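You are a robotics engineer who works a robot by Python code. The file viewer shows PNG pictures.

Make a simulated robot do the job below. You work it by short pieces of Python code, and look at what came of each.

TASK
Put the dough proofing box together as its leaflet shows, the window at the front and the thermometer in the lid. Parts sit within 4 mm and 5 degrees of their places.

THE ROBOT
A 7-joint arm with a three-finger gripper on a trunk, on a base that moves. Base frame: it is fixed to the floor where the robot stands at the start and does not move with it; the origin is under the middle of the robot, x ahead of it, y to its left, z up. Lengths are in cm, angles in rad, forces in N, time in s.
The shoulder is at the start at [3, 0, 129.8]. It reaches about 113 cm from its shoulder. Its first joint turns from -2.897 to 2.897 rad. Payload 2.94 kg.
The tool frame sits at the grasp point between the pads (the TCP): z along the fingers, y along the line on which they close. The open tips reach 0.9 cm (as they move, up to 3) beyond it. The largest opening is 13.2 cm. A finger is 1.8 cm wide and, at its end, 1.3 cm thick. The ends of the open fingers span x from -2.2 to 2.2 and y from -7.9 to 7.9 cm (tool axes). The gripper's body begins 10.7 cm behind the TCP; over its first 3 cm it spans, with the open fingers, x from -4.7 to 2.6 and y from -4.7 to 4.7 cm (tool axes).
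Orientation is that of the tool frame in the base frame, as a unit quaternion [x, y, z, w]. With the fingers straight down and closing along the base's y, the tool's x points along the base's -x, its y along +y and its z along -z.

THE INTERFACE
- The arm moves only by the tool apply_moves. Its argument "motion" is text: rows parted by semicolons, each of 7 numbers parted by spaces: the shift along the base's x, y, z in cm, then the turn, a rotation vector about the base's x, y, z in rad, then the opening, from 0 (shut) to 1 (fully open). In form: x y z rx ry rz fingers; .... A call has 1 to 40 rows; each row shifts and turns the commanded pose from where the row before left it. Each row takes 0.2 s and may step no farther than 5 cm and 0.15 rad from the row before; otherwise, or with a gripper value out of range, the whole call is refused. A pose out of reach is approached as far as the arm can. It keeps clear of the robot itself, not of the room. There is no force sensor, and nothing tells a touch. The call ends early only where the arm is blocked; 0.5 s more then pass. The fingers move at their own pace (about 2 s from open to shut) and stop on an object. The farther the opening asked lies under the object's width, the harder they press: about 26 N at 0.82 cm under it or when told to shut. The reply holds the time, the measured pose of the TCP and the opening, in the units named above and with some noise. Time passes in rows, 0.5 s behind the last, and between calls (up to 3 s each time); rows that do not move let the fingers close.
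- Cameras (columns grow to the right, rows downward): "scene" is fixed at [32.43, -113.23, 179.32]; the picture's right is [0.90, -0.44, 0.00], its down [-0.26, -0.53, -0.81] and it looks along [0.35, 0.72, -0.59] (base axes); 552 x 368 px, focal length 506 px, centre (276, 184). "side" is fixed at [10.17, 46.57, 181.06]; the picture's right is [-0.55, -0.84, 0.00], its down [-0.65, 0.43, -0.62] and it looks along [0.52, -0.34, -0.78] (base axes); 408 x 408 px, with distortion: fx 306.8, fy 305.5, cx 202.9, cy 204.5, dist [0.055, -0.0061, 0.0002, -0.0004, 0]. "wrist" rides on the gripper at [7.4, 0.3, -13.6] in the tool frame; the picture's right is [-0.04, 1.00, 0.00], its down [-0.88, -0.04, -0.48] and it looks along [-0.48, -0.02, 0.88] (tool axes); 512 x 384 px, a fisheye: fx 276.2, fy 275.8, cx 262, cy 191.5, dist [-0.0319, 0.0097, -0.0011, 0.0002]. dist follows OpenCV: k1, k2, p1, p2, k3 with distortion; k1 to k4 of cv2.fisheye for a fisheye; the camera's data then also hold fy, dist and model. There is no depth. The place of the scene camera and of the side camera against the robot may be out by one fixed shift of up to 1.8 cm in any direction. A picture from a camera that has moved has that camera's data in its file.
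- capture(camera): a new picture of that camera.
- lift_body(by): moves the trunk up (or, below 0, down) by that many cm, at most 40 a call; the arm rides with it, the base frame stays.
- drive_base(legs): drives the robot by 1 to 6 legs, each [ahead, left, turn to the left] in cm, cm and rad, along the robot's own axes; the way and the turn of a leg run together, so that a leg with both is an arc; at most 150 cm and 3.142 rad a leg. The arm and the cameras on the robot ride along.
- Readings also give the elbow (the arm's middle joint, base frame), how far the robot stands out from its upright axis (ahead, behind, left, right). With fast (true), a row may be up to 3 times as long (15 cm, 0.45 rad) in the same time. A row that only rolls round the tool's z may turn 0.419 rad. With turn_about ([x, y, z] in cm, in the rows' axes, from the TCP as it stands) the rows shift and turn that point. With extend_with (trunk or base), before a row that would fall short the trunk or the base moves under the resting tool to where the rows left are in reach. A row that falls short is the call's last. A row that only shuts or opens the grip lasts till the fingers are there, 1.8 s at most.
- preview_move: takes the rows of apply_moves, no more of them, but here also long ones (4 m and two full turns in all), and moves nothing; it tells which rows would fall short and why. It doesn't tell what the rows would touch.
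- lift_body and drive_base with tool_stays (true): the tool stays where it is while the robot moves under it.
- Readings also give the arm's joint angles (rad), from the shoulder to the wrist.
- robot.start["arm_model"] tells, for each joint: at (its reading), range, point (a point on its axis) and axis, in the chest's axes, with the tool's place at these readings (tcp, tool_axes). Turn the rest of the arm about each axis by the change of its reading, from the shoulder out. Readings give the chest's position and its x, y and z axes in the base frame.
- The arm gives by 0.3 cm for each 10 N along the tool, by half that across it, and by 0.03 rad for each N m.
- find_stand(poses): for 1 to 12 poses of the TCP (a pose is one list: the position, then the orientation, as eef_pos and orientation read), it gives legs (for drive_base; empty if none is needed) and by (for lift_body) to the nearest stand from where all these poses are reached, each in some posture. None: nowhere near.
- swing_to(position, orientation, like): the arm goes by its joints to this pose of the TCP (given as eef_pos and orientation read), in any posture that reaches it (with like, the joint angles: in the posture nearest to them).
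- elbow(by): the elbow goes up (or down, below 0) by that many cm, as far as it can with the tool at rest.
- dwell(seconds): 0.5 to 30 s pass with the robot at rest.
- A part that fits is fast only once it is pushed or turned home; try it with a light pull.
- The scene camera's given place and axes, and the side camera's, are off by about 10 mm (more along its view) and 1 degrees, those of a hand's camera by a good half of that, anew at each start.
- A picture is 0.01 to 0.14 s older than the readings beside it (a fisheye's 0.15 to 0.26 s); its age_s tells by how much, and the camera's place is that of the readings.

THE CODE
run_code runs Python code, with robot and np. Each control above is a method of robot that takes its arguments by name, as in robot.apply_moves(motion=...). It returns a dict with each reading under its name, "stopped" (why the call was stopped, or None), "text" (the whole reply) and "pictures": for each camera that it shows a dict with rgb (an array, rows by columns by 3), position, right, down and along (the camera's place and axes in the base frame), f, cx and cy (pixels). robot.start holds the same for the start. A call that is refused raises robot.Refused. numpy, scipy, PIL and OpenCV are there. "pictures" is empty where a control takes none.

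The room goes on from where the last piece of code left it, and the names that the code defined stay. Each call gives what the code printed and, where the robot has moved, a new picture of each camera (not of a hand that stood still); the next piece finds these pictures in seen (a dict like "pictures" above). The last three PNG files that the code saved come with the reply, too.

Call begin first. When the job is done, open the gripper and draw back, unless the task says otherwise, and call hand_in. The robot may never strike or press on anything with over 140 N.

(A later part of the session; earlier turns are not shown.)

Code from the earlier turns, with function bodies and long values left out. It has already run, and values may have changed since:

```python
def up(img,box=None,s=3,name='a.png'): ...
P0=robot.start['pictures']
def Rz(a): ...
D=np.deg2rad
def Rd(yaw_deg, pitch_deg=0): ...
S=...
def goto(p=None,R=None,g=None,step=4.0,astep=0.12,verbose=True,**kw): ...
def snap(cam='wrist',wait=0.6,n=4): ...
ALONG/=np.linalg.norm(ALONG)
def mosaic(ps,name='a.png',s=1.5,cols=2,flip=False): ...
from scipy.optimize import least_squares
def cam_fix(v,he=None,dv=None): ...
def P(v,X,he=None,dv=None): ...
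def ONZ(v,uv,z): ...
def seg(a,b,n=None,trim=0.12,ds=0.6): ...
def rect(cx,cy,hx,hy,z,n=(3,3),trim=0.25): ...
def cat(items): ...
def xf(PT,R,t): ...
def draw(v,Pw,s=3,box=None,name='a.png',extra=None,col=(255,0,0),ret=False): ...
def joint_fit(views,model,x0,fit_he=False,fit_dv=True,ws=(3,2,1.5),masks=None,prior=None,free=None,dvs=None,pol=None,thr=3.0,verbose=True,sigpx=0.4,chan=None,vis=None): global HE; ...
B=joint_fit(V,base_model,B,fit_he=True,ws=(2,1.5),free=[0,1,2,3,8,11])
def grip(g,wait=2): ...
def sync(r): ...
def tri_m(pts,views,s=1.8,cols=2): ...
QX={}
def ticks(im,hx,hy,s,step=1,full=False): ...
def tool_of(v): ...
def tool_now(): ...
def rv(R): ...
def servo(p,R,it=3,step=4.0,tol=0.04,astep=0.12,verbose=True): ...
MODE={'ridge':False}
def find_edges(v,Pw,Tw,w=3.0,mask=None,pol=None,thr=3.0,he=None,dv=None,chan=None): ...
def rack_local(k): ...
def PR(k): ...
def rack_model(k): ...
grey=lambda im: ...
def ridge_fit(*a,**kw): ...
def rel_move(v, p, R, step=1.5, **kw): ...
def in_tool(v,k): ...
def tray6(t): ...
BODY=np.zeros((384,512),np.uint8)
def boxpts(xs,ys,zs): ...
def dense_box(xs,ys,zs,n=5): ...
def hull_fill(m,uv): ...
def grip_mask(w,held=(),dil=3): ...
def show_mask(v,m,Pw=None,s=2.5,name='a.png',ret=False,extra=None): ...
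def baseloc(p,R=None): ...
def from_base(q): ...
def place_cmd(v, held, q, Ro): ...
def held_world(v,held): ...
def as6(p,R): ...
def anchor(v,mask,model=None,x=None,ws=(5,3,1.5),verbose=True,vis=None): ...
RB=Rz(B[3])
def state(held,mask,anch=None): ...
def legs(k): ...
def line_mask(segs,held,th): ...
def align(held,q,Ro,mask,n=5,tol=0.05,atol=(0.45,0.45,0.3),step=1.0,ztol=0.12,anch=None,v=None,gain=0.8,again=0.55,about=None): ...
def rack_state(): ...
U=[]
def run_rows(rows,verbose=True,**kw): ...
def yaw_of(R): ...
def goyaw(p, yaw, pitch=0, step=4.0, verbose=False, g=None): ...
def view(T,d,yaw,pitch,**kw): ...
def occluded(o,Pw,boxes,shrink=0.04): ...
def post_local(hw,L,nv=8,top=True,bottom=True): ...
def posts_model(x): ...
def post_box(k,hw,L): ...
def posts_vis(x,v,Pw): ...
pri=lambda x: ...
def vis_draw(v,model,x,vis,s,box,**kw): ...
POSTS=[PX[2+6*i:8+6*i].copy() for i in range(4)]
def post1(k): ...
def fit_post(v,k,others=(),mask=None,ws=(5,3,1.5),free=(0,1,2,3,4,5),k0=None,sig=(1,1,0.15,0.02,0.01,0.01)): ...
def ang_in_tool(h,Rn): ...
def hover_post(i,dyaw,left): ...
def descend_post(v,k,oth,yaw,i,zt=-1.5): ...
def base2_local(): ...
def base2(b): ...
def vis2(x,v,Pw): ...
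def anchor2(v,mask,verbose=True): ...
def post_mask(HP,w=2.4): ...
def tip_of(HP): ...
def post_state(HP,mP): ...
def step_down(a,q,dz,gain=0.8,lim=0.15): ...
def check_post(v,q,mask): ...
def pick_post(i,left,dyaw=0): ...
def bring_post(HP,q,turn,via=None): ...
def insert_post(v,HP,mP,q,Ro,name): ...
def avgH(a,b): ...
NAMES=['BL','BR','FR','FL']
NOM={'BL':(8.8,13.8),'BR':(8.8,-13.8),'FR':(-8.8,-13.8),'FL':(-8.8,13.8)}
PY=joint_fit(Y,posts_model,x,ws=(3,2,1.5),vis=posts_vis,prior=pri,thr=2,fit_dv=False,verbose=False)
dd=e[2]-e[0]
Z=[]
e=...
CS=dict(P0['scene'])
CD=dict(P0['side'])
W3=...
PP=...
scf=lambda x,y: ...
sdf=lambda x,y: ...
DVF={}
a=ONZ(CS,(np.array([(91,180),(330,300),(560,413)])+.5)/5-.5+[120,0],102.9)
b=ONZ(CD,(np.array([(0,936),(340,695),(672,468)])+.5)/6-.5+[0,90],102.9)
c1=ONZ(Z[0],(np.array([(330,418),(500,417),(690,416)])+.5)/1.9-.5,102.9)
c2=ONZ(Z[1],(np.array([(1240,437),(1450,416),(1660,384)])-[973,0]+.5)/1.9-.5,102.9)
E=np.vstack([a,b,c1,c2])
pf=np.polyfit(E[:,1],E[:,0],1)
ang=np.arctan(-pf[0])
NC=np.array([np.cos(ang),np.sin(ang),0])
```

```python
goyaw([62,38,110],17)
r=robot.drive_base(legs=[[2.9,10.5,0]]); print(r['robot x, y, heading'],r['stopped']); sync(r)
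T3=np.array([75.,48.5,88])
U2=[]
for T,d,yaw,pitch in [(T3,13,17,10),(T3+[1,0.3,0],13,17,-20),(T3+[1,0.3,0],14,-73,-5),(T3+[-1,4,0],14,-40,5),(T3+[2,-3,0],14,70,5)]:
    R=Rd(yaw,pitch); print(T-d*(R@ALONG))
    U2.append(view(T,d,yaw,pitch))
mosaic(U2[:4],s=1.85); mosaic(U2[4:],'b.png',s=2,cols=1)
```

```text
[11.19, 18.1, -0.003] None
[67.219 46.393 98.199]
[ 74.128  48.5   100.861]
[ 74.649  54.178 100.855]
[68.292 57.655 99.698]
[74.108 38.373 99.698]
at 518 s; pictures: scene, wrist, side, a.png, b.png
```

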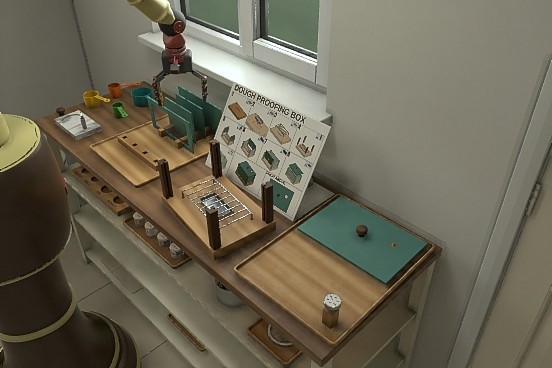

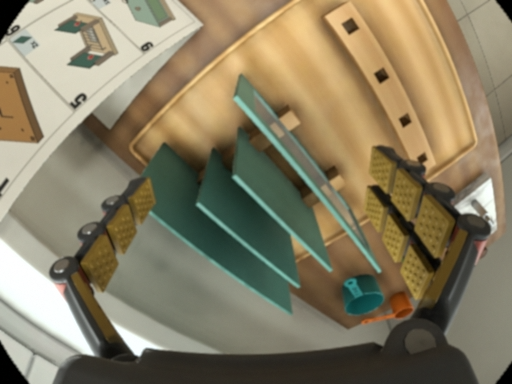

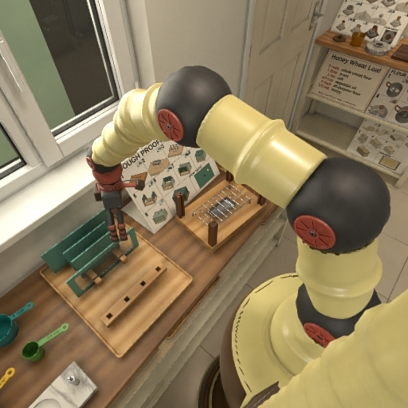

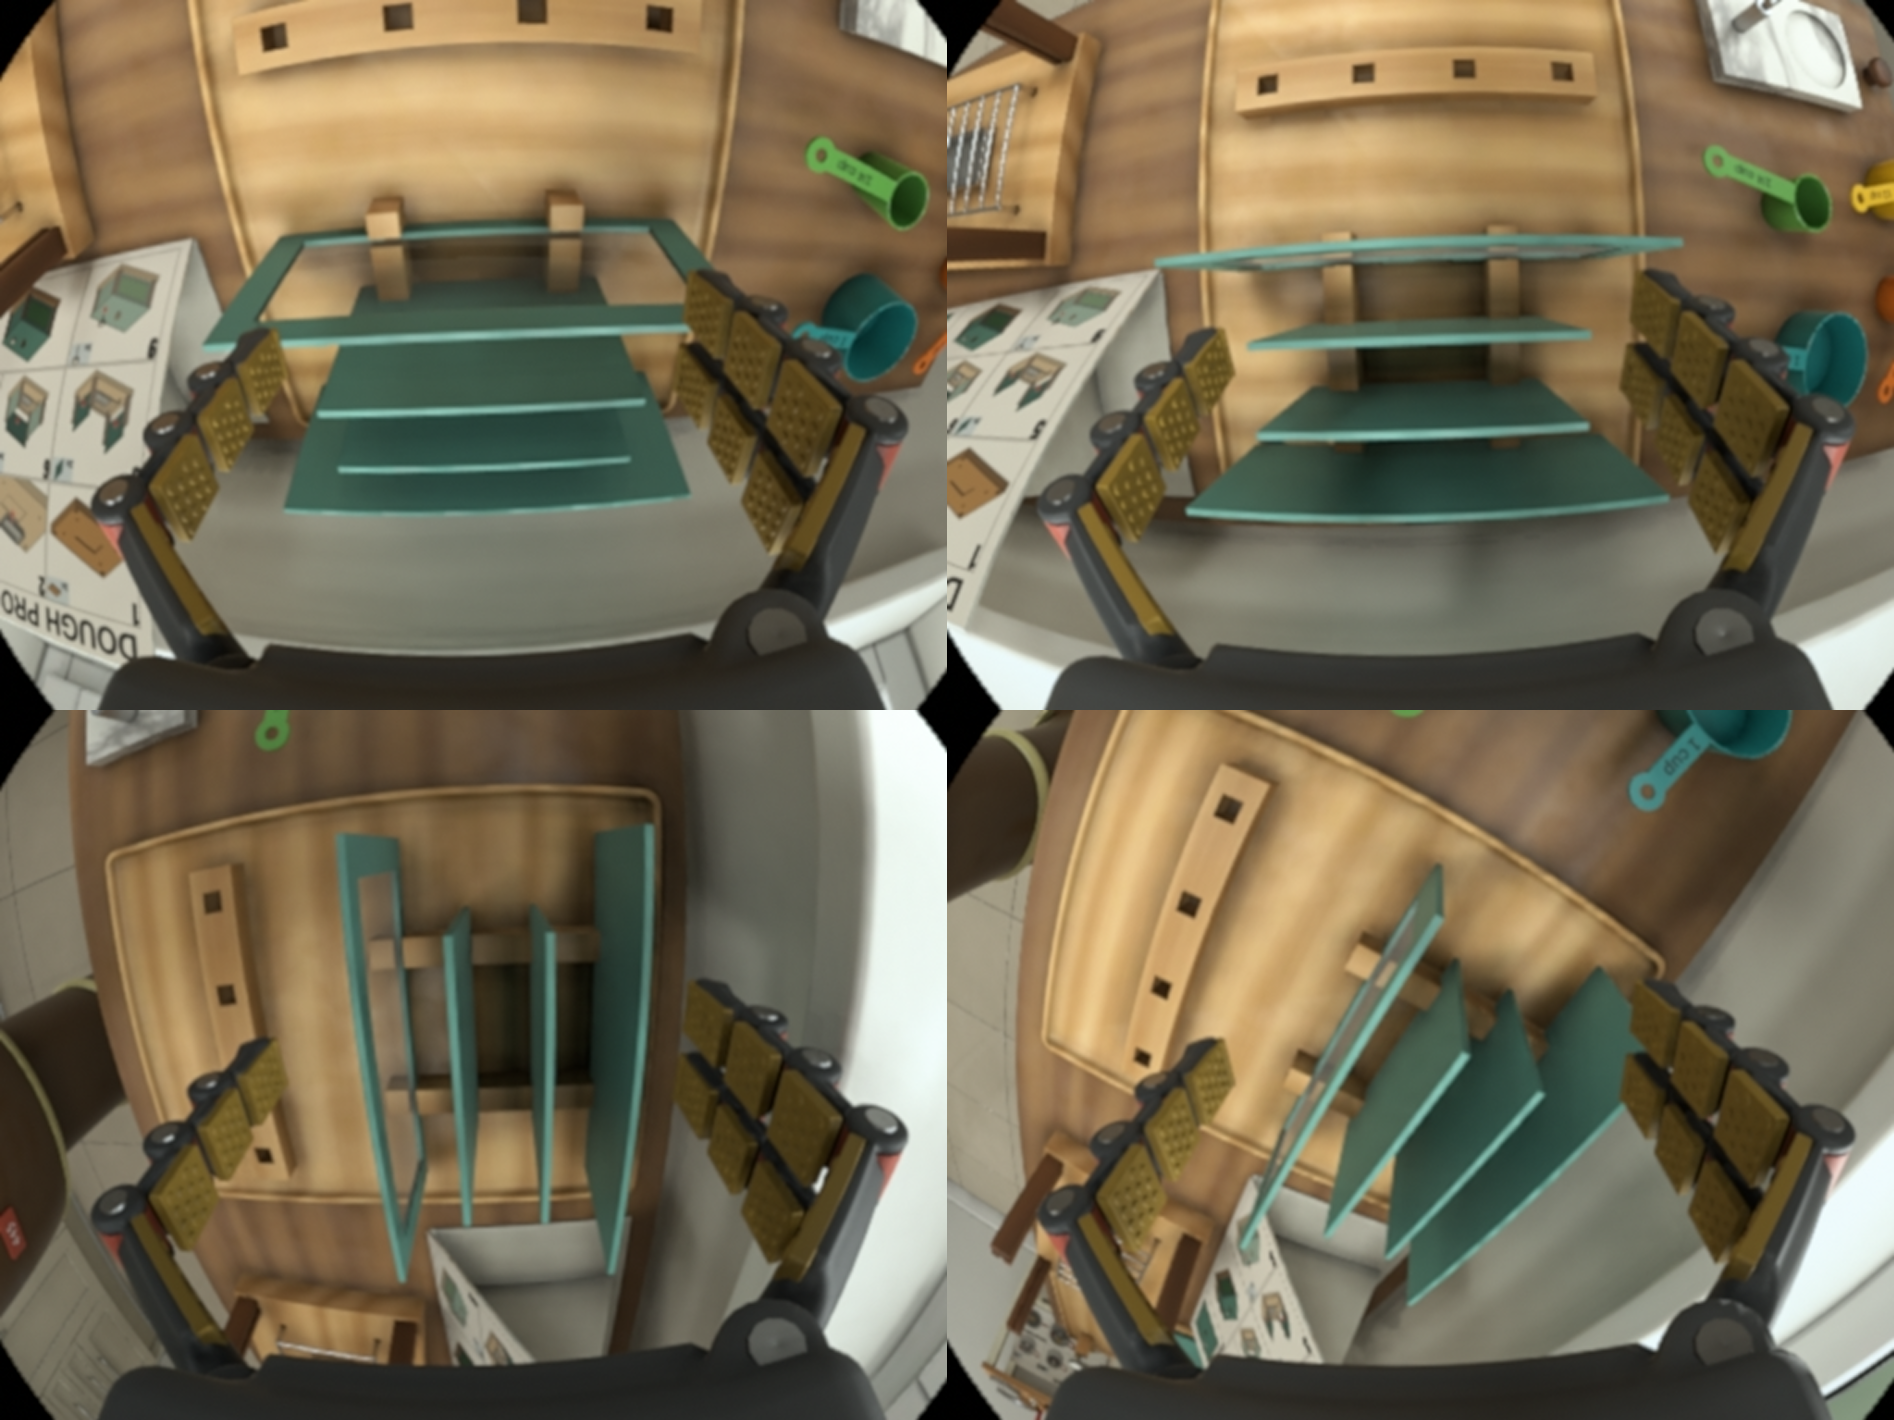

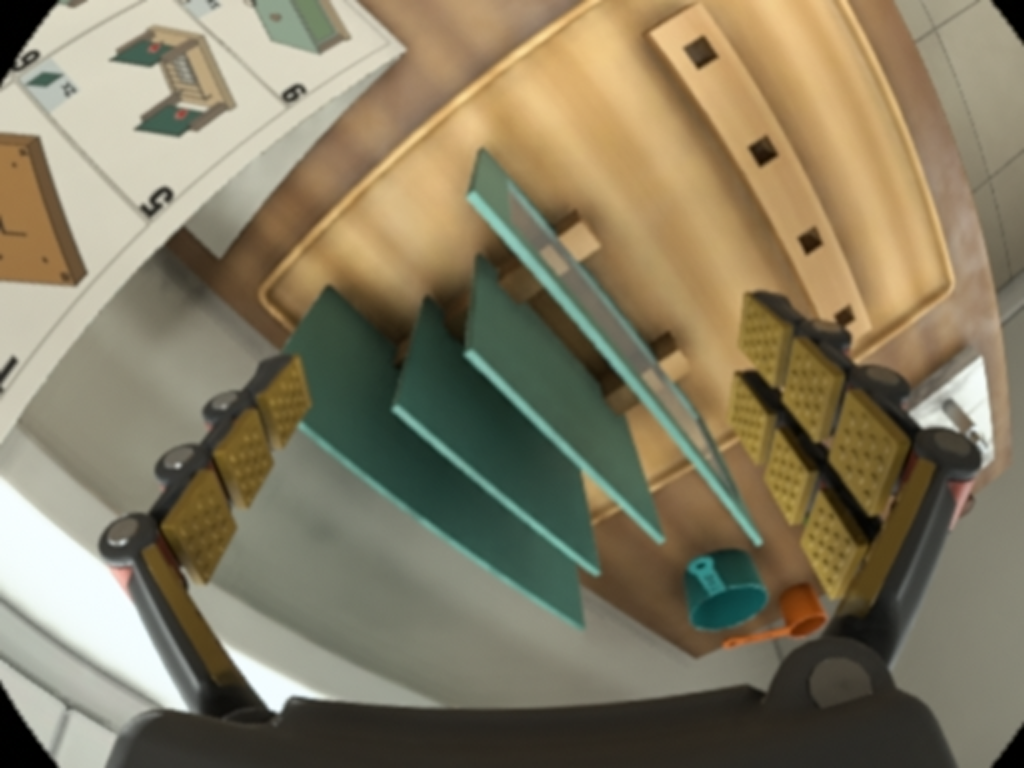

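```python
def panel_local(ht,hl,H,nl=16,nv=10):
    it=[]
    for sx in(-1,1):
        for z in(0,-H): it.append(seg((sx*ht,-hl,z),(sx*ht,hl,z),nl,0.04))
        for sy in(-1,1): it.append(seg((sx*ht,sy*hl,0),(sx*ht,sy*hl,-H),nv,0.06))
    for sy in(-1,1): it.append(seg((-ht,sy*hl,0),(ht,sy*hl,0),2,0.42))
    return cat(it)
def panel_box(k,ht,hl,H): R=PR(k); return (k[:3]+R@[0,0,-H/2],R,(ht,hl,H/2))
def pdims(x,i): return (x[0],x[2] if i in(0,3) else x[1],x[3])
def panels_model(x): return cat([xf(panel_local(*pdims(x,i)),PR(x[4+6*i:10+6*i]),x[4+6*i:7+6*i]) for i in range(4)])
RAILS=[(np.array([77.2,48.9,80.6])+s*np.array([-0.29,0.957,0])*5.0,Rz(D(16.7)),(9.5,1.2,1.3)) for s in(-1,1)]
def panels_vis(x,v,Pw): return ~occluded(cam_fix(v)[0],Pw,[panel_box(x[4+6*i:10+6*i],*pdims(x,i)) for i in range(4)]+RAILS,0.02)
x=np.r_[0.2,8.2,13.2,13.0,np.concatenate([np.r_[c[0],c[1],92.72,D(16.6),0,0] for c in[(70.85,47.1),(75.2,48.4),(79.45,49.65),(83.6,50.95)]])]
pri2=lambda x:np.concatenate([x[8+6*i:10+6*i]/[0.03,0.005] for i in range(4)])
PN=joint_fit(U2+U[:3],panels_model,x,ws=(5,3,2,1.5,1.2),vis=panels_vis,prior=pri2,thr=3,verbose=False)
print(PN[:4]); print(np.c_[PN[4:].reshape(4,6)[:,:3],np.rad2deg(PN[4:].reshape(4,6)[:,3:])], PN[4:].reshape(4,6)[:,:3]@NC)
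vis_draw(U2[2],panels_model,PN,panels_vis,5,(170,50,370,320),name='a.png'); vis_draw(U2[1],panels_model,PN,panels_vis,5,(100,110,410,290),name='b.png')
```

```text
[ 0.     8.278 13.263  9.78 ]
[[70.829 47.212 92.912 16.178 -0.7   -0.026]
 [75.177 48.456 92.878 16.146 -0.749  0.007]
 [79.517 49.737 92.859 16.191 -0.712  0.088]
 [83.518 50.883 92.665 16.131 -2.302  0.056]] [81.681 86.202 90.727 94.888]
at 518 s; pictures: a.png, b.png
```

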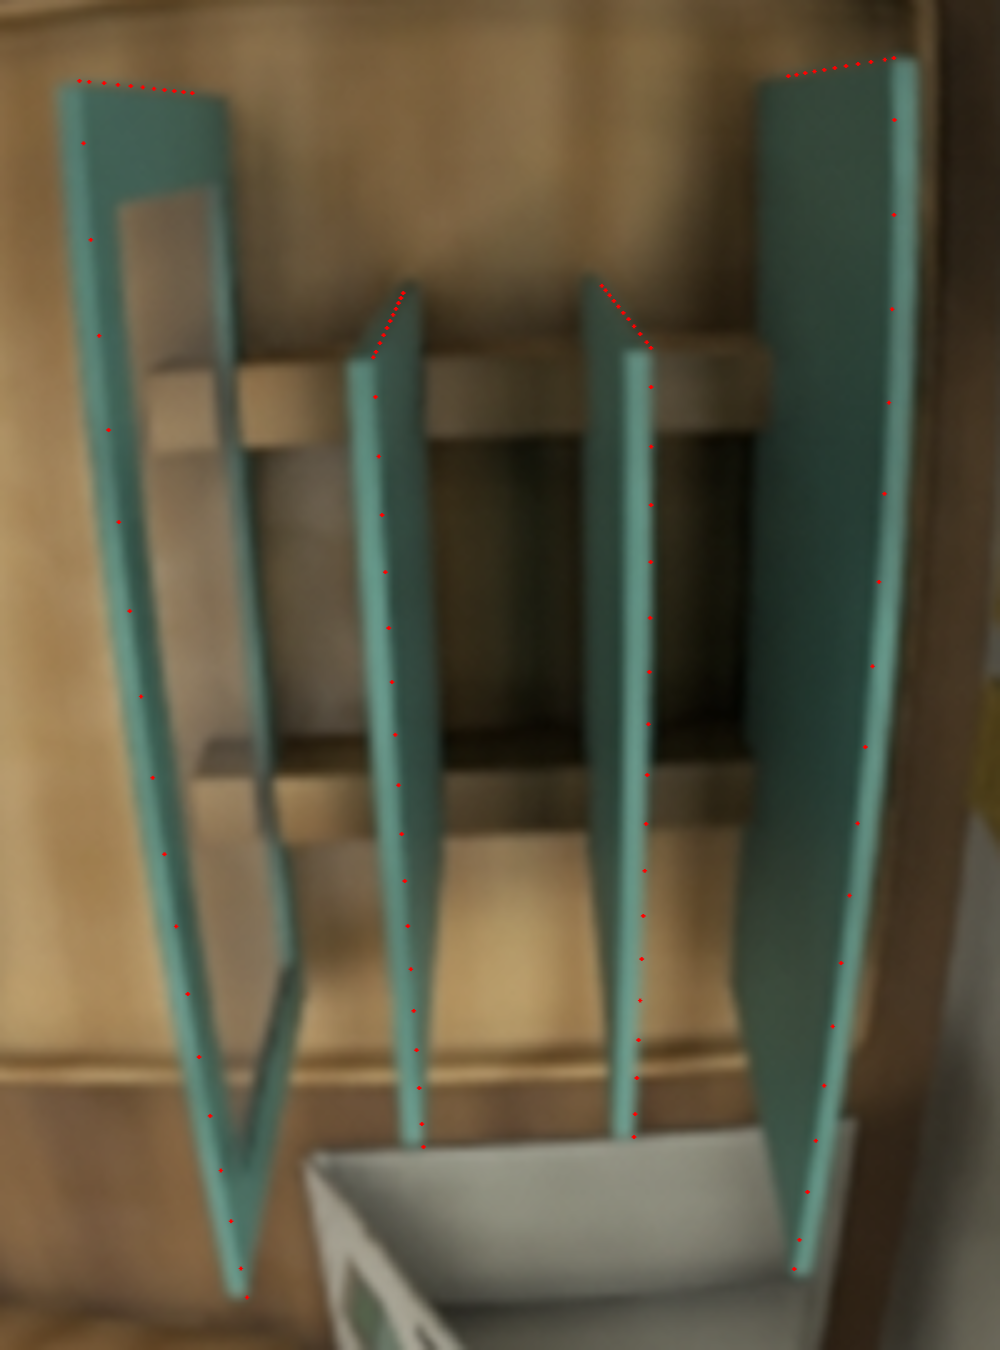

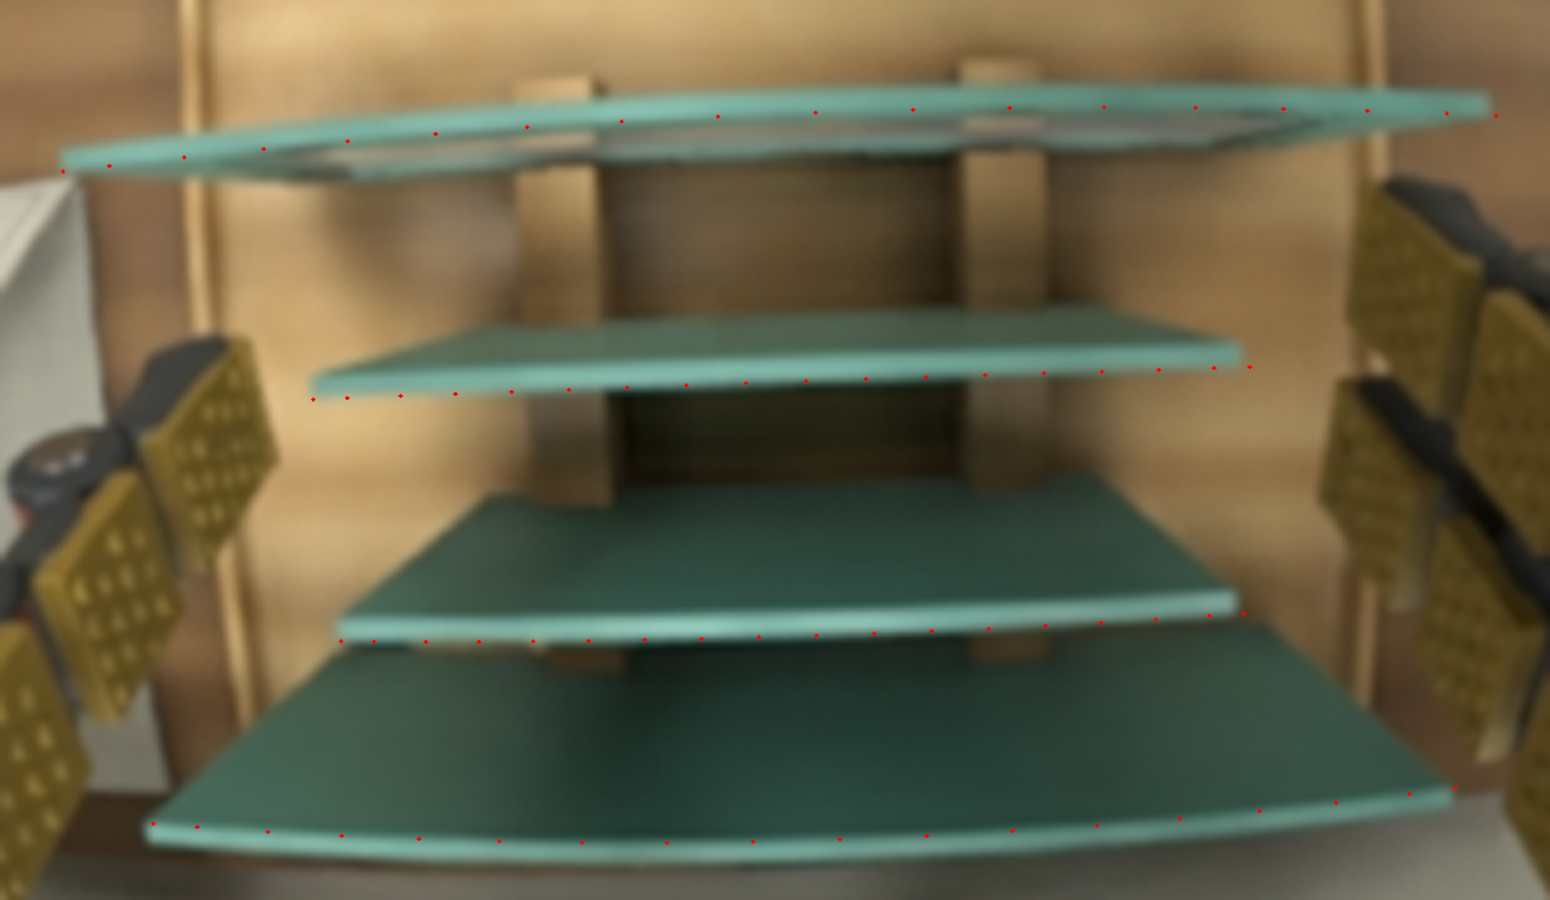

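```python
find_edges1=find_edges
def find_edges(v,Pw,Tw,w=3.0,mask=None,pol=None,thr=3.0,he=None,dv=None,chan=None):
    if isinstance(pol,str):
        I=MODE['ins']; uv=P(v,Pw,he,dv); t=P(v,Pw+0.02*Tw,he,dv)-uv; nr=np.c_[-t[:,1],t[:,0]]
        pol=np.sign(((P(v,Pw+0.02*I,he,dv)-uv)*nr).sum(1))
    return find_edges1(v,Pw,Tw,w,mask,pol,thr,he,dv,chan)
teal=lambda im:im[...,1]-0.78*im[...,0]+0.0*im[...,2]
def panel_full(ht,hl,H,nl=16,nv=10):
    it=[];I=[];N1=[];N2=[];top=[]
    def add(s,ins,n1,n2,t):
        it.append(s); n=len(s[0]); I.append(np.tile(ins,(n,1))); N1.append(np.tile(n1,(n,1))); N2.append(np.tile(n2,(n,1))); top.append(np.full(n,t))
    for sx in(-1,1):
        add(seg((sx*ht,-hl,0),(sx*ht,hl,0),nl,0.04),(-sx,0,0),(sx,0,0),(0,0,1),True)
        add(seg((sx*ht,-hl,-H),(sx*ht,hl,-H),nl,0.04),(-sx,0,1),(sx,0,0),(0,0,-1),False)
        for sy in(-1,1): add(seg((sx*ht,sy*hl,0),(sx*ht,sy*hl,-H),nv,0.06),(-sx,-sy,0),(sx,0,0),(0,sy,0),False)
    for sy in(-1,1): add(seg((-ht,sy*hl,0),(ht,sy*hl,0),3,0.42),(0,-sy,0),(0,sy,0),(0,0,1),True)
    Pl,Tl=cat(it); return Pl,Tl,np.vstack(I).astype(float),np.vstack(N1).astype(float),np.vstack(N2).astype(float),np.concatenate(top)
def panel_world(ks,dims,**kw):
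    out=[[] for i in range(6)]
    for k,d in zip(ks,dims):
        f=panel_full(*d,**kw); R=PR(k)
        for j in range(5): out[j].append(f[j]@R.T+(k[:3] if j==0 else 0))
        out[5].append(f[5])
    out=[np.concatenate(o) for o in out]; MODE['ins']=out[2]; MODE['pw']=out; return out[0],out[1]
def sil(v):
    Pw,Tw,I,N1,N2,top=MODE['pw']; d=cam_fix(v)[0]-Pw; a=(d*N1).sum(1)>0; b=(d*N2).sum(1)>0
    return (a^b)|(top&b)
def panels_model(x): return panel_world([x[4+6*i:10+6*i] for i in range(4)],[pdims(x,i) for i in range(4)])
def panels_vis(x,v,Pw):
    bx=[panel_box(x[4+6*i:10+6*i],*pdims(x,i)) for i in range(4)]
    ok=sil(v)&~occluded(cam_fix(v)[0],Pw,bx+RAILS,0.02)
    # silhouettes in front of another panel are unreliable, except at the top
    o=cam_fix(v)[0]; far=Pw+(Pw-o); n=len(Pw)//4; top=MODE['pw'][5]
    for i in range(4):
        sl=slice(i*n,(i+1)*n); ok[sl]&=top[sl]|~occluded(o,far[sl],[b for j,b in enumerate(bx) if j!=i],-0.3)
    return ok
x=np.r_[0.2,8.2,13.2,12.8,np.concatenate([np.r_[c[0],c[1],92.72,D(16.2),0,0] for c in[(70.7,47.1),(75.0,48.4),(79.35,49.65),(83.65,50.9)]])]
for v in U2: v['dv']=np.zeros(6)
PN=joint_fit(U2,panels_model,x,ws=(4,3,2,1.5),vis=panels_vis,prior=pri2,thr=1.5,verbose=True,pol='ins',chan=teal)
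print(PN[:4]); print(np.c_[PN[4:].reshape(4,6)[:,:3],np.rad2deg(PN[4:].reshape(4,6)[:,3:])], PN[4:].reshape(4,6)[:,:3]@NC)
vis_draw(U2[2],panels_model,PN,panels_vis,5,(170,50,370,320),name='a.png'); vis_draw(U2[4],panels_model,PN,panels_vis,5,(130,65,400,325),name='b.png')
```

```text
fit [ 0.224  8.234 13.267 12.468 70.702 47.165 92.699  0.283 -0.027 -0.    75.046 48.44  92.684  0.282 -0.032  0.    79.397 49.696 92.678  0.283 -0.033  0.001
 83.757 50.963 92.656  0.282 -0.032 -0.   ] 
 sd [0.002 0.016 0.026 0.051 0.031 0.03  0.049 0.001 0.001 0.001 0.033 0.03  0.05  0.001 0.001 0.002 0.038 0.031 0.051 0.001 0.002 0.002 0.045 0.034 0.055 0.001
 0.002 0.002] 
 n,rms [(183, 0.36), (264, 0.27), (272, 0.27), (222, 0.29), (231, 0.3)]
[ 0.224  8.234 13.267 12.468]
[[70.702 47.165 92.699 16.199 -1.566 -0.004]
 [75.046 48.44  92.684 16.169 -1.84   0.018]
 [79.397 49.696 92.678 16.187 -1.871  0.03 ]
 [83.757 50.963 92.656 16.143 -1.83  -0.024]] [81.546 86.072 90.601 95.14 ]
at 518 s; pictures: a.png, b.png
```

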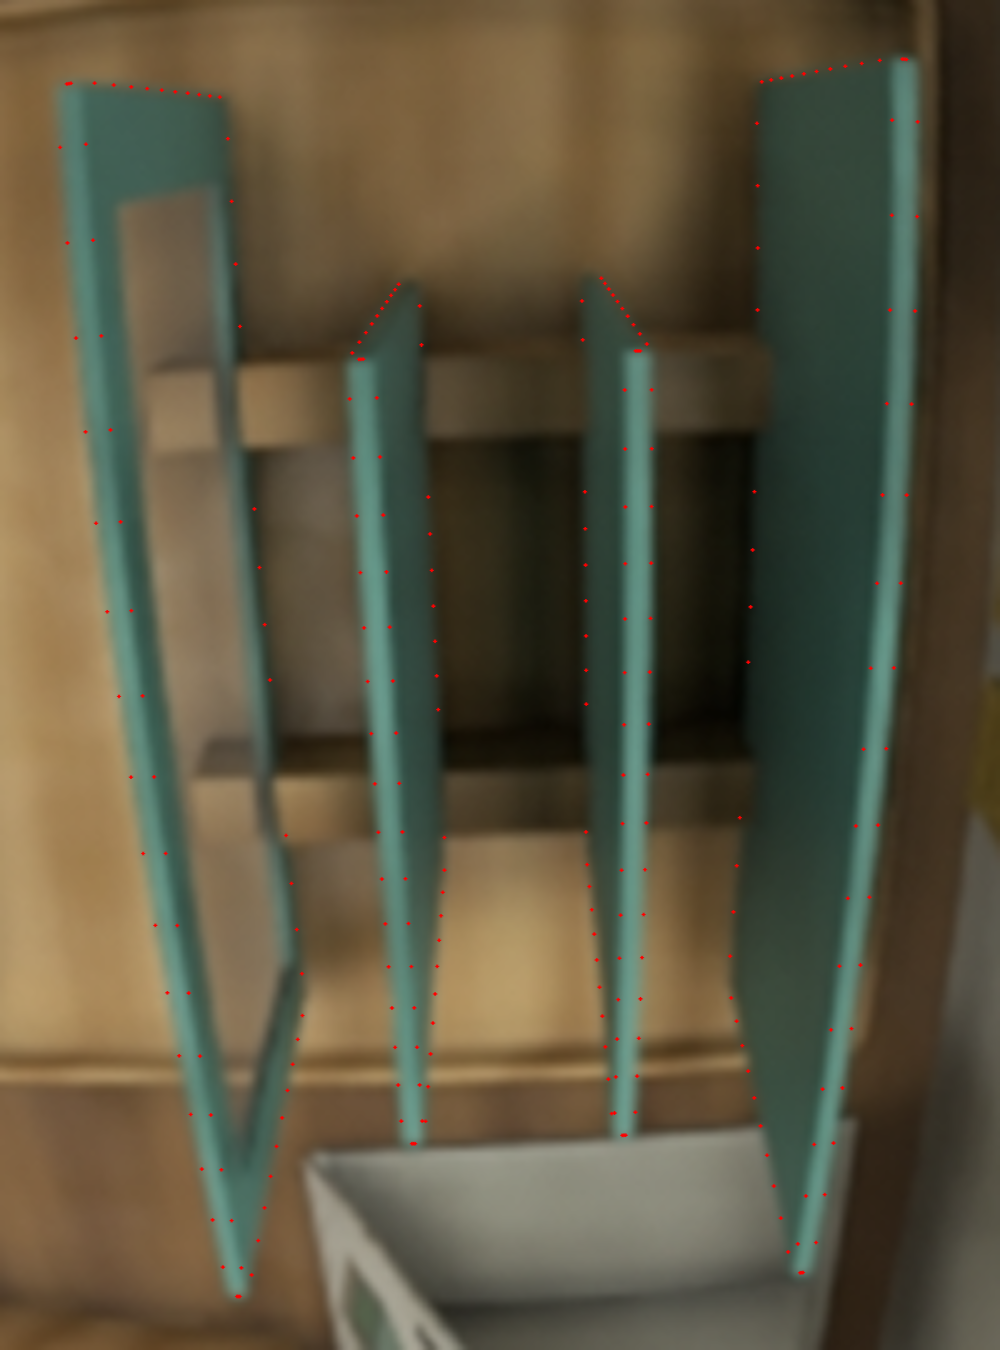

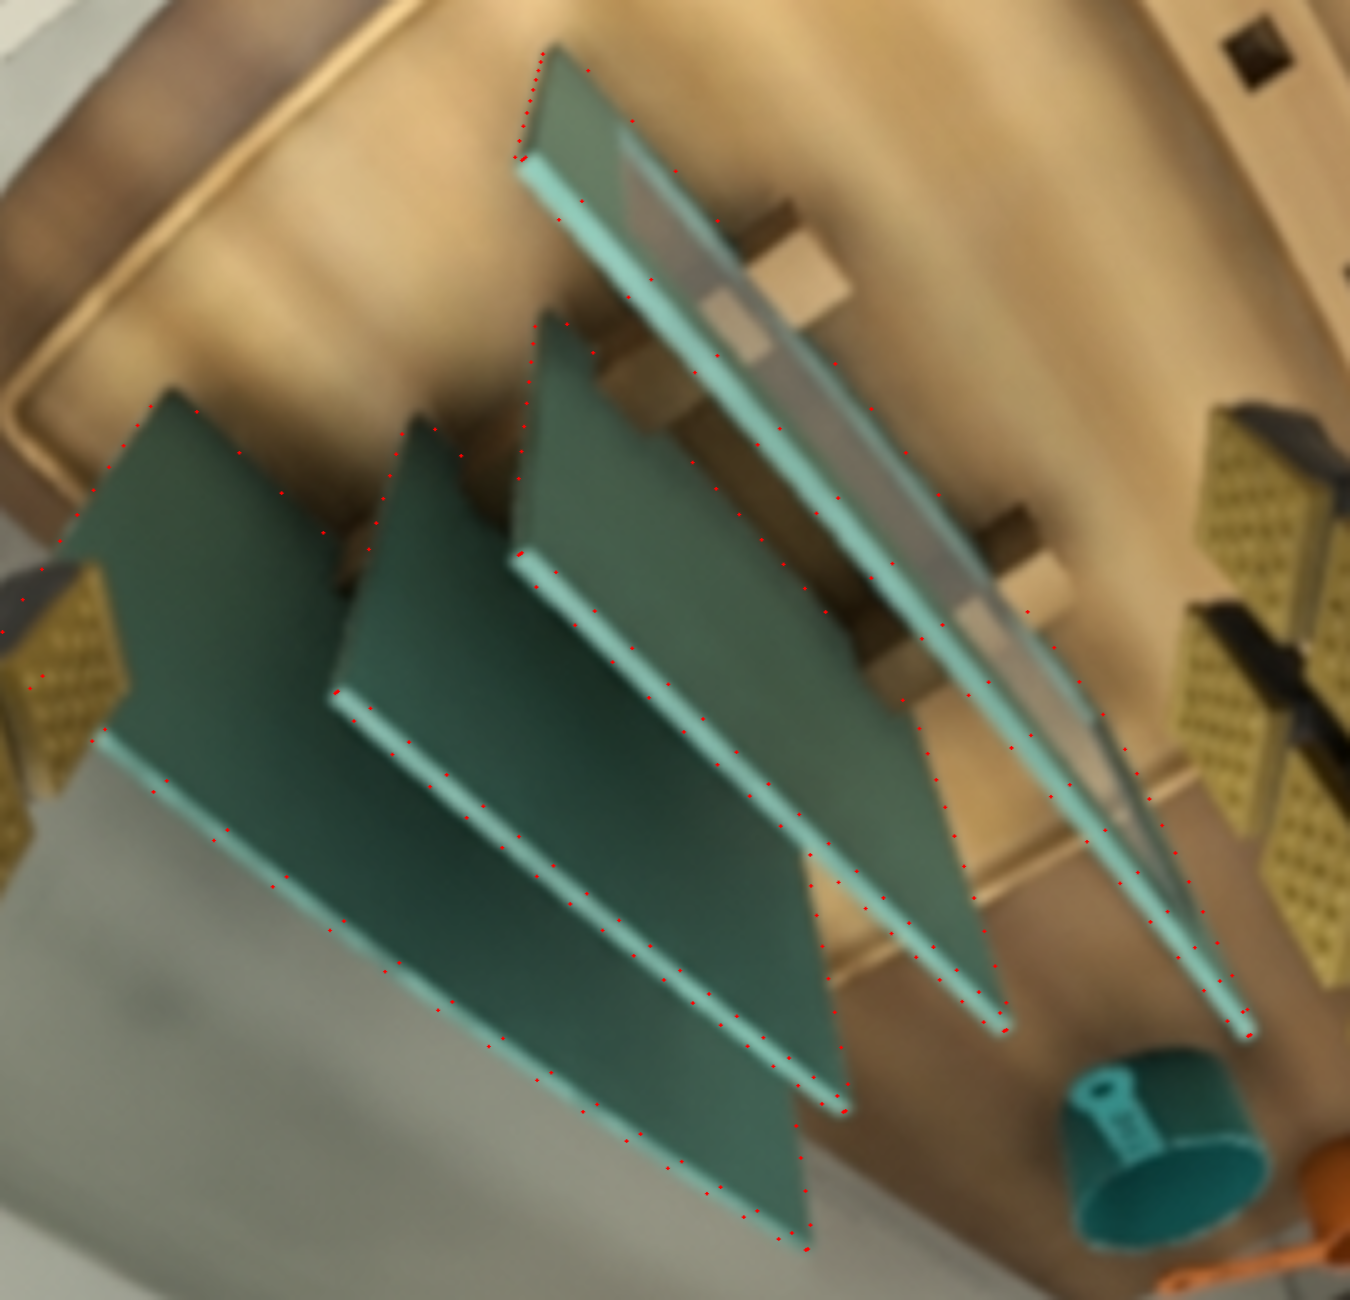

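```python
PANELS=[PN[4+6*i:10+6*i].copy() for i in range(4)]
PH=12.5; HT_=0.222
PDIM=[(HT_,13.25,PH),(HT_,8.23,PH),(HT_,8.23,PH),(HT_,13.25,PH)]
def panel_fit(views,k,dim,masks,k0=None,sig=(0.3,0.3,0.2,0.02,0.002,0.003),boxes=(),ws=(4,2,1.5),toponly=False,verbose=False):
    k0=k.copy() if k0 is None else k0
    model=lambda x:panel_world([x],[dim],nl=24,nv=12)
    def vis(x,v,Pw):
        ok=sil(v)&~occluded(cam_fix(v)[0],Pw,[panel_box(x,*dim)],0.02)&~occluded(cam_fix(v)[0],Pw,list(boxes),-0.15)
        if toponly and v.get('model')=='fisheye': ok&=MODE['pw'][5]
        return ok
    k=joint_fit(views,model,k,fit_dv=False,ws=ws,vis=vis,masks=masks,prior=lambda x:(x-k0)/np.array(sig),thr=1.5,verbose=verbose,pol='ins',chan=teal)
    for v,m in zip(views,masks):
        Pw,Tw=model(k); mm=vis(k,v,Pw); e,nr,ok,b=find_edges(v,Pw,Tw,1.5,m,'ins',1.5,chan=teal); ok&=mm
        v['dots']=Pw[mm]; v['q']=(int(ok.sum()),round(float(np.median(np.abs(((P(v,Pw)-e)*nr).sum(1)[ok]))*1.48),2) if ok.any() else None)
    return k
RT_P=Rd(-90)   # tool rotation in the panel's frame
def hover_panel(i,w=2.2):
    k=PANELS[i].copy(); Rg=PR(k)@RT_P
    goyaw([k[0]-1,k[1],max(103,S['p'][2])],-73.8,g=w/13.2); grip(w/13.2)
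    servo(k[:3]+PR(k)@[0,0,4.2],Rg,it=1)
    v=snap(); k=panel_fit([v],k,PDIM[i],[grip_mask(w,dil=0)],toponly=True); h=in_tool(v,k)
    print(k[:3],np.rad2deg(k[3:]),v['q'],'in tool',h[0],ang_in_tool(h,RT_P.T))
    return v,k
v,k=hover_panel(1)
show_mask(v,grip_mask(2.2,dil=0),v['dots'],3)
```

```text
servo at [74.942 48.552 96.887] err [0.025 0.151 0.005] [ 0.28 -0.    0.17] eef [74.76, 48.55, 96.83] q [-0.466, 0.541, 0.756, 1.07, -0.002, 0.733, 1.751]
[75.042 48.447 92.695] [16.085 -1.84   0.037] (54, 0.29) in tool [-0.143 -0.07   4.19 ] [ 0.082 -0.265  0.239]
at 526 s; pictures: scene, wrist, side, a.png
```

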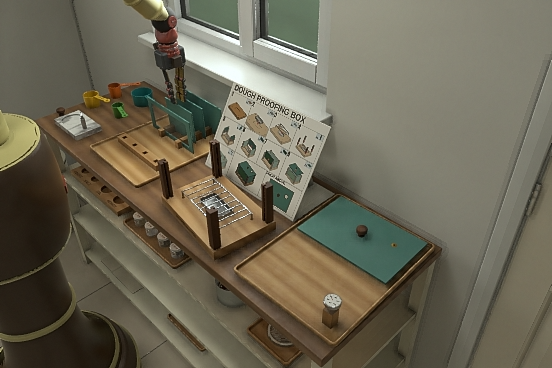

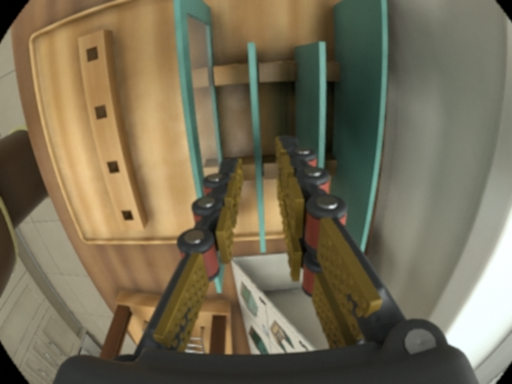

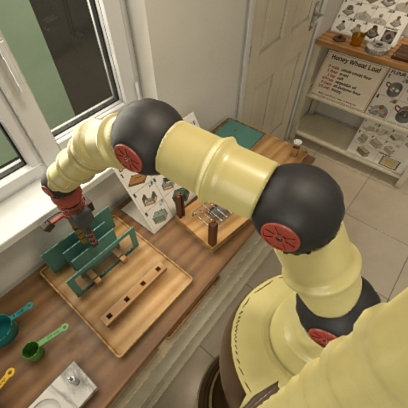

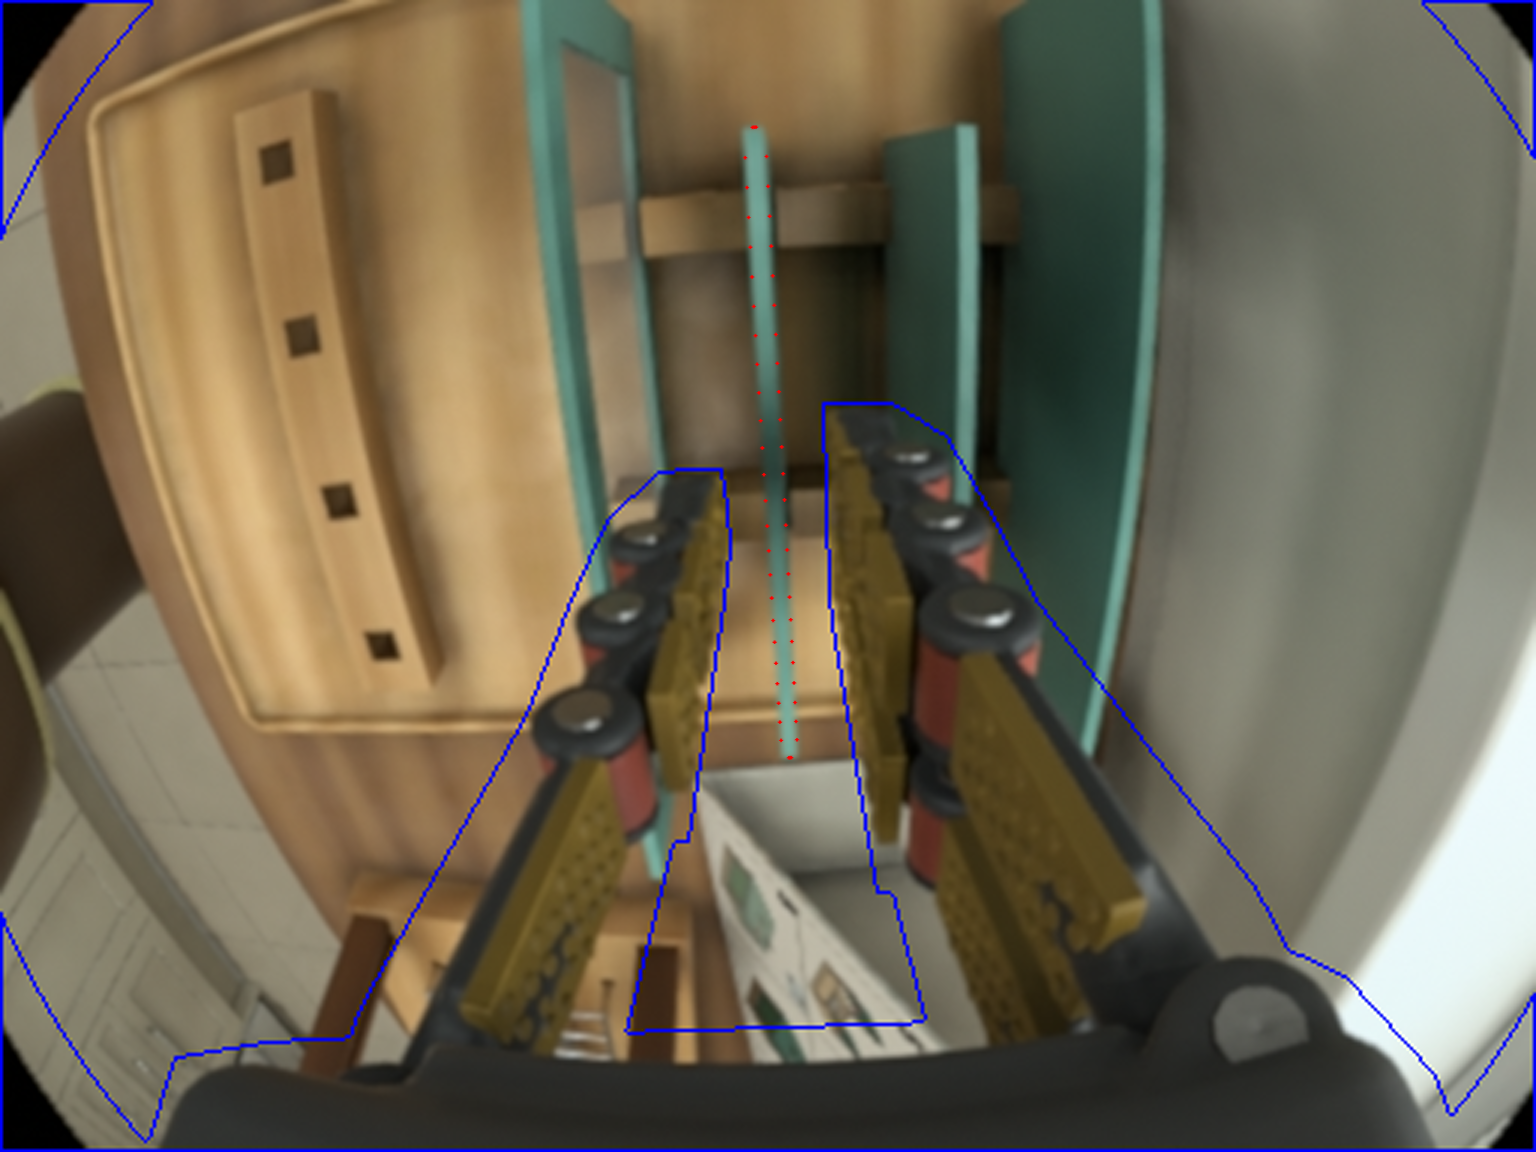

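```python
def descend_panel(v,k,i,zt=-1.0,w=2.2,RT=RT_P):
    for it in range(4):
        tgt=k[:3]+PR(k)@[0,0,zt]; pc,Rc=tool_of(v)
        if it==0: rel_move(v,tgt,PR(k)@RT,step=1.2,verbose=False)
        else: rel_move(v,pc+0.85*(tgt-pc),Rc,step=1.2,verbose=False)
        v=snap(); k=panel_fit([v],k,PDIM[i],[grip_mask(w,dil=0)],k0=PANELS[i],toponly=True,sig=(0.15,0.15,0.1,0.02,0.002,0.003)); h=in_tool(v,k)
        print(k[:3],np.rad2deg(k[3:]),v['q'],'in tool',h[0],ang_in_tool(h,RT.T))
        if abs(h[0][0])<0.25 and abs(h[0][1])<0.06 and abs(h[0][2]-zt)<0.25: break
    return v,k,h
v,k,h=descend_panel(v,k,1); vb=v
r=grip(0,4); print('opening',r['opening'])
va=snap(); k=panel_fit([va],k,PDIM[1],[BODY>0],toponly=True,sig=(0.15,0.15,0.1,0.02,0.002,0.01)); HN=in_tool(va,k); print(va['q'],HN[0],ang_in_tool(HN,RT_P.T))
goto(S['p']+PR(k)@[0,0,3],step=0.6)
v=snap()
mosaic([draw(u,u.get('dots'),3,(190,0,330,340),ret=True) for u in(vb,va,v)],s=1,cols=3)
```

```text
[74.974 48.403 92.738] [16.137 -1.84   0.005] (54, 0.3) in tool [ 0.027 -0.013 -0.925] [ 0.182  0.179 -0.267]
opening 0.4
(54, 0.27) [-0.032  0.034 -0.919] [ 0.129 -0.095  0.133]
t 532.1 pos [74.99 48.19 94.91] err [0.175 0.011 0.008] rot err deg [-0.19 -0.09 -0.01] open 0.4 q [-0.466, 0.576, 0.757, 1.059, -0.014, 0.709, 1.77]
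at 533 s; pictures: scene, wrist, side, a.png
```

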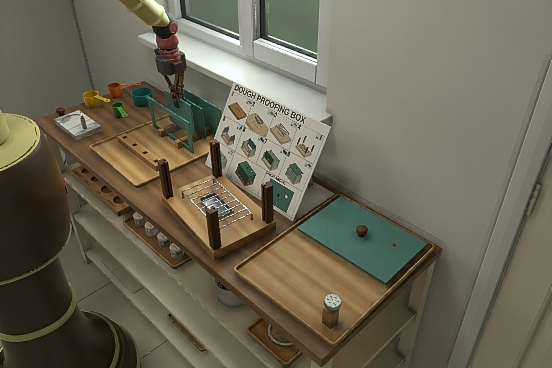

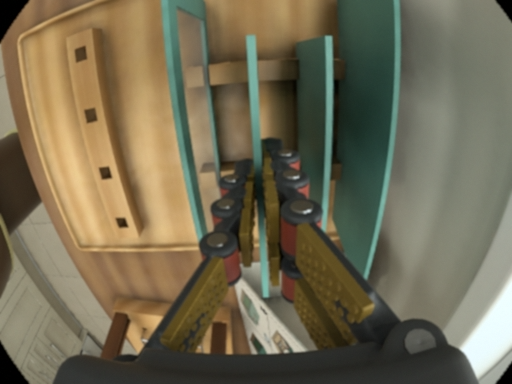

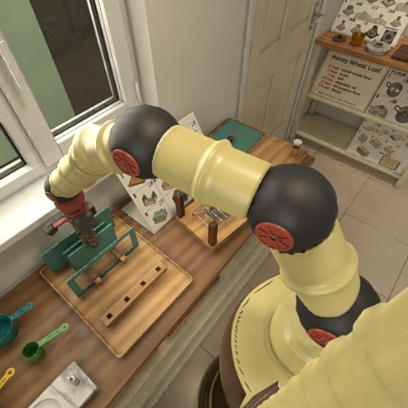

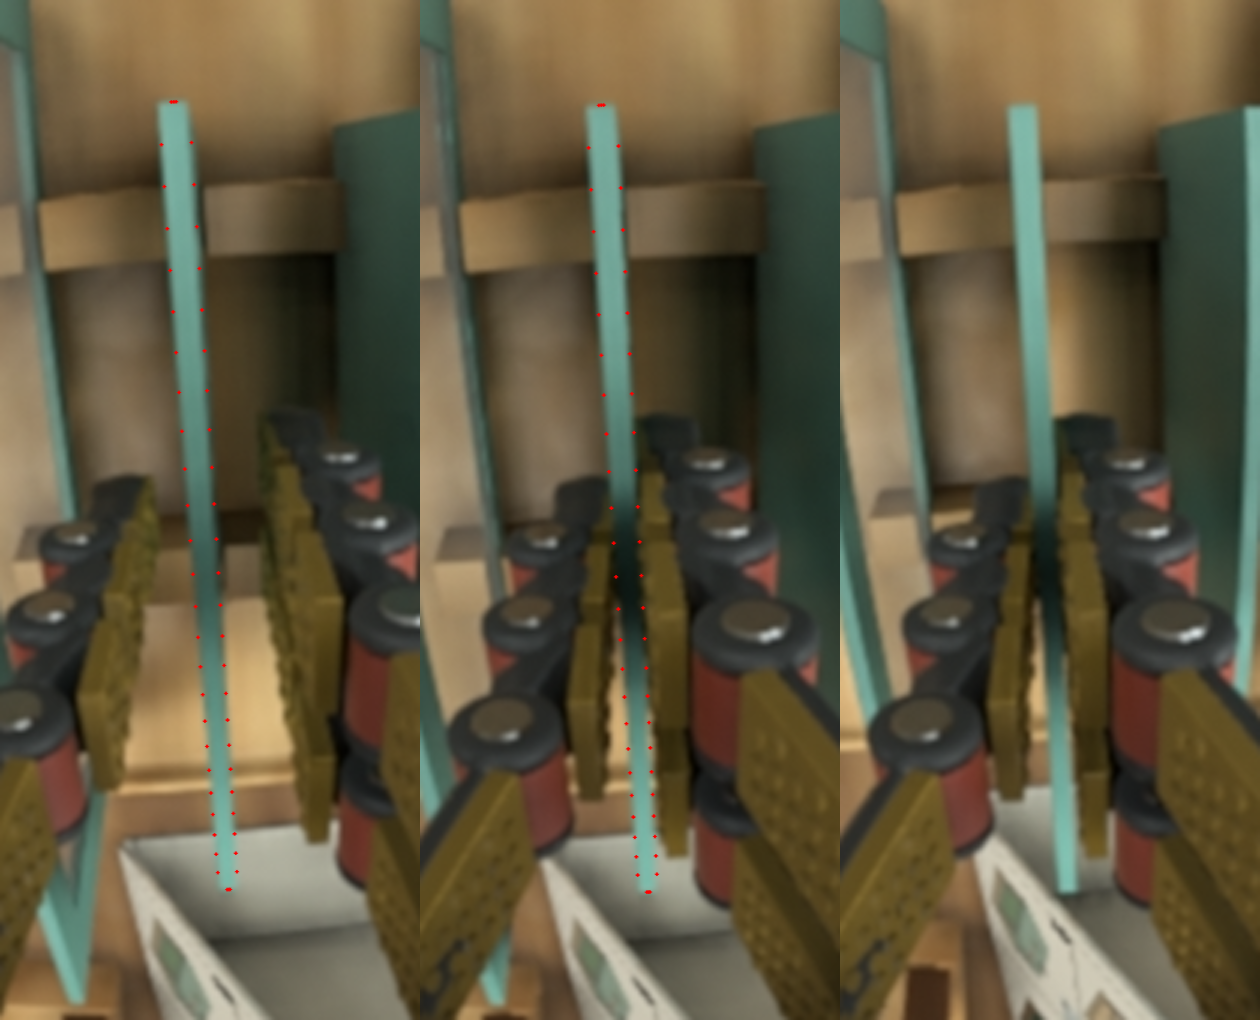

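```python
PK={nm:PY[2+6*i:8+6*i].copy() for i,nm in enumerate(NAMES)}
for nm in NAMES:
    q=baseloc(PK[nm][:3]); PK[nm]=np.r_[from_base([(q[0]+NOM[nm][0])/2,(q[1]+NOM[nm][1])/2,12.99]),B[3],0,0]
PBOX=[post_box(PK[nm],1.18,13.0) for nm in NAMES]
WALLS=[]
_fr=cat([xf(cat(rect(0,0,10.5,15.5,0,(30,44),0.015)),RB,B[:3])]+[xf(post_local(1.175,13.0,12),RB,PK[nm][:3]) for nm in NAMES])
NB=148
def frame_model(x): return _fr
def frame_vis(x,v,Pw):
    o=cam_fix(v)[0]; ok=~occluded(o,Pw,PBOX,0.04)
    ok[:NB]&=~occluded(o,Pw[:NB],PBOX,-0.3)
    return ok&~occluded(o,Pw,WALLS+list(v.get('extra_boxes',[])),-0.2)
def anchor3(v,mask,verbose=True): return anchor(v,mask,frame_model,B,verbose=verbose,vis=frame_vis,ws=(4,2,1.5))
def fixed_snap(cam,boxes=(),n=16,fit=True):
    v=snap(cam,0,n); v['dv']=DVF[cam].copy(); v['extra_boxes']=list(boxes)
    return v
def calib_fixed(v,cam):
    v['mask']=None
    d0=v['dv'].copy()
    for w in(2,1.2,1.0):
        Pw,Tw=frame_model(0); e,nr,ok,b=find_edges(v,Pw,Tw,w,None,thr=4); ok&=frame_vis(0,v,Pw)
        def res(d):
            r=((P(v,Pw[ok],dv=d)-e[ok])*nr[ok]).sum(1)/0.2; return np.r_[np.sign(r)*np.sqrt(2*np.log1p(r*r/2)),(d-d0)/[.5,.5,.5,.004,.004,.004]]
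        v['dv']=least_squares(res,v['dv'],x_scale='jac').x
    r=((P(v,Pw[ok])-e[ok])*nr[ok]).sum(1); print(cam,v['dv'],ok.sum(),np.median(np.abs(r))*1.48); v['dots']=Pw[ok]; DVF[cam]=v['dv'].copy()
cs=fixed_snap('scene'); calib_fixed(cs,'scene')
goto(S['p']+PR(k)@[0,0,3],step=1.5,verbose=False)
goto(S['p']*[1,1,0]+[0,0,111],Rd(-73.8),step=3,verbose=False)
goto([67,34,111],Rd(-73.8),step=3,verbose=False)
def bot_of(H): return (H[0]+H[1]@[0,0,-PH],H[1])
RoS=RB@Rz(D(90))
p,R=place_cmd(None,bot_of(HN),[0,-13.8,15.5],RoS); print(p,yaw_of(R))
goyaw([66,12,112],yaw_of(R),step=3)
goto([p[0],p[1],112],R,step=3,verbose=False); servo(p,R,it=1)
draw(cs,cs['dots'],8,(150,130,290,265),'a.png')
```

```text
scene [ 1.776  1.415 -0.684 -0.007  0.01  -0.014] 347 0.12938870610669442
[ 72.536 -13.619 109.573] 10.19715070410781
servo at [ 72.443 -13.481 109.575] err [-0.094  0.138  0.002] [-0.08  0.05 -0.05] eef [72.41, -13.42, 109.58] q [0.499, 0.396, 0.641, 1.176, 0.002, 0.929, -0.679]
at 546 s; pictures: scene, wrist, side, a.png
```

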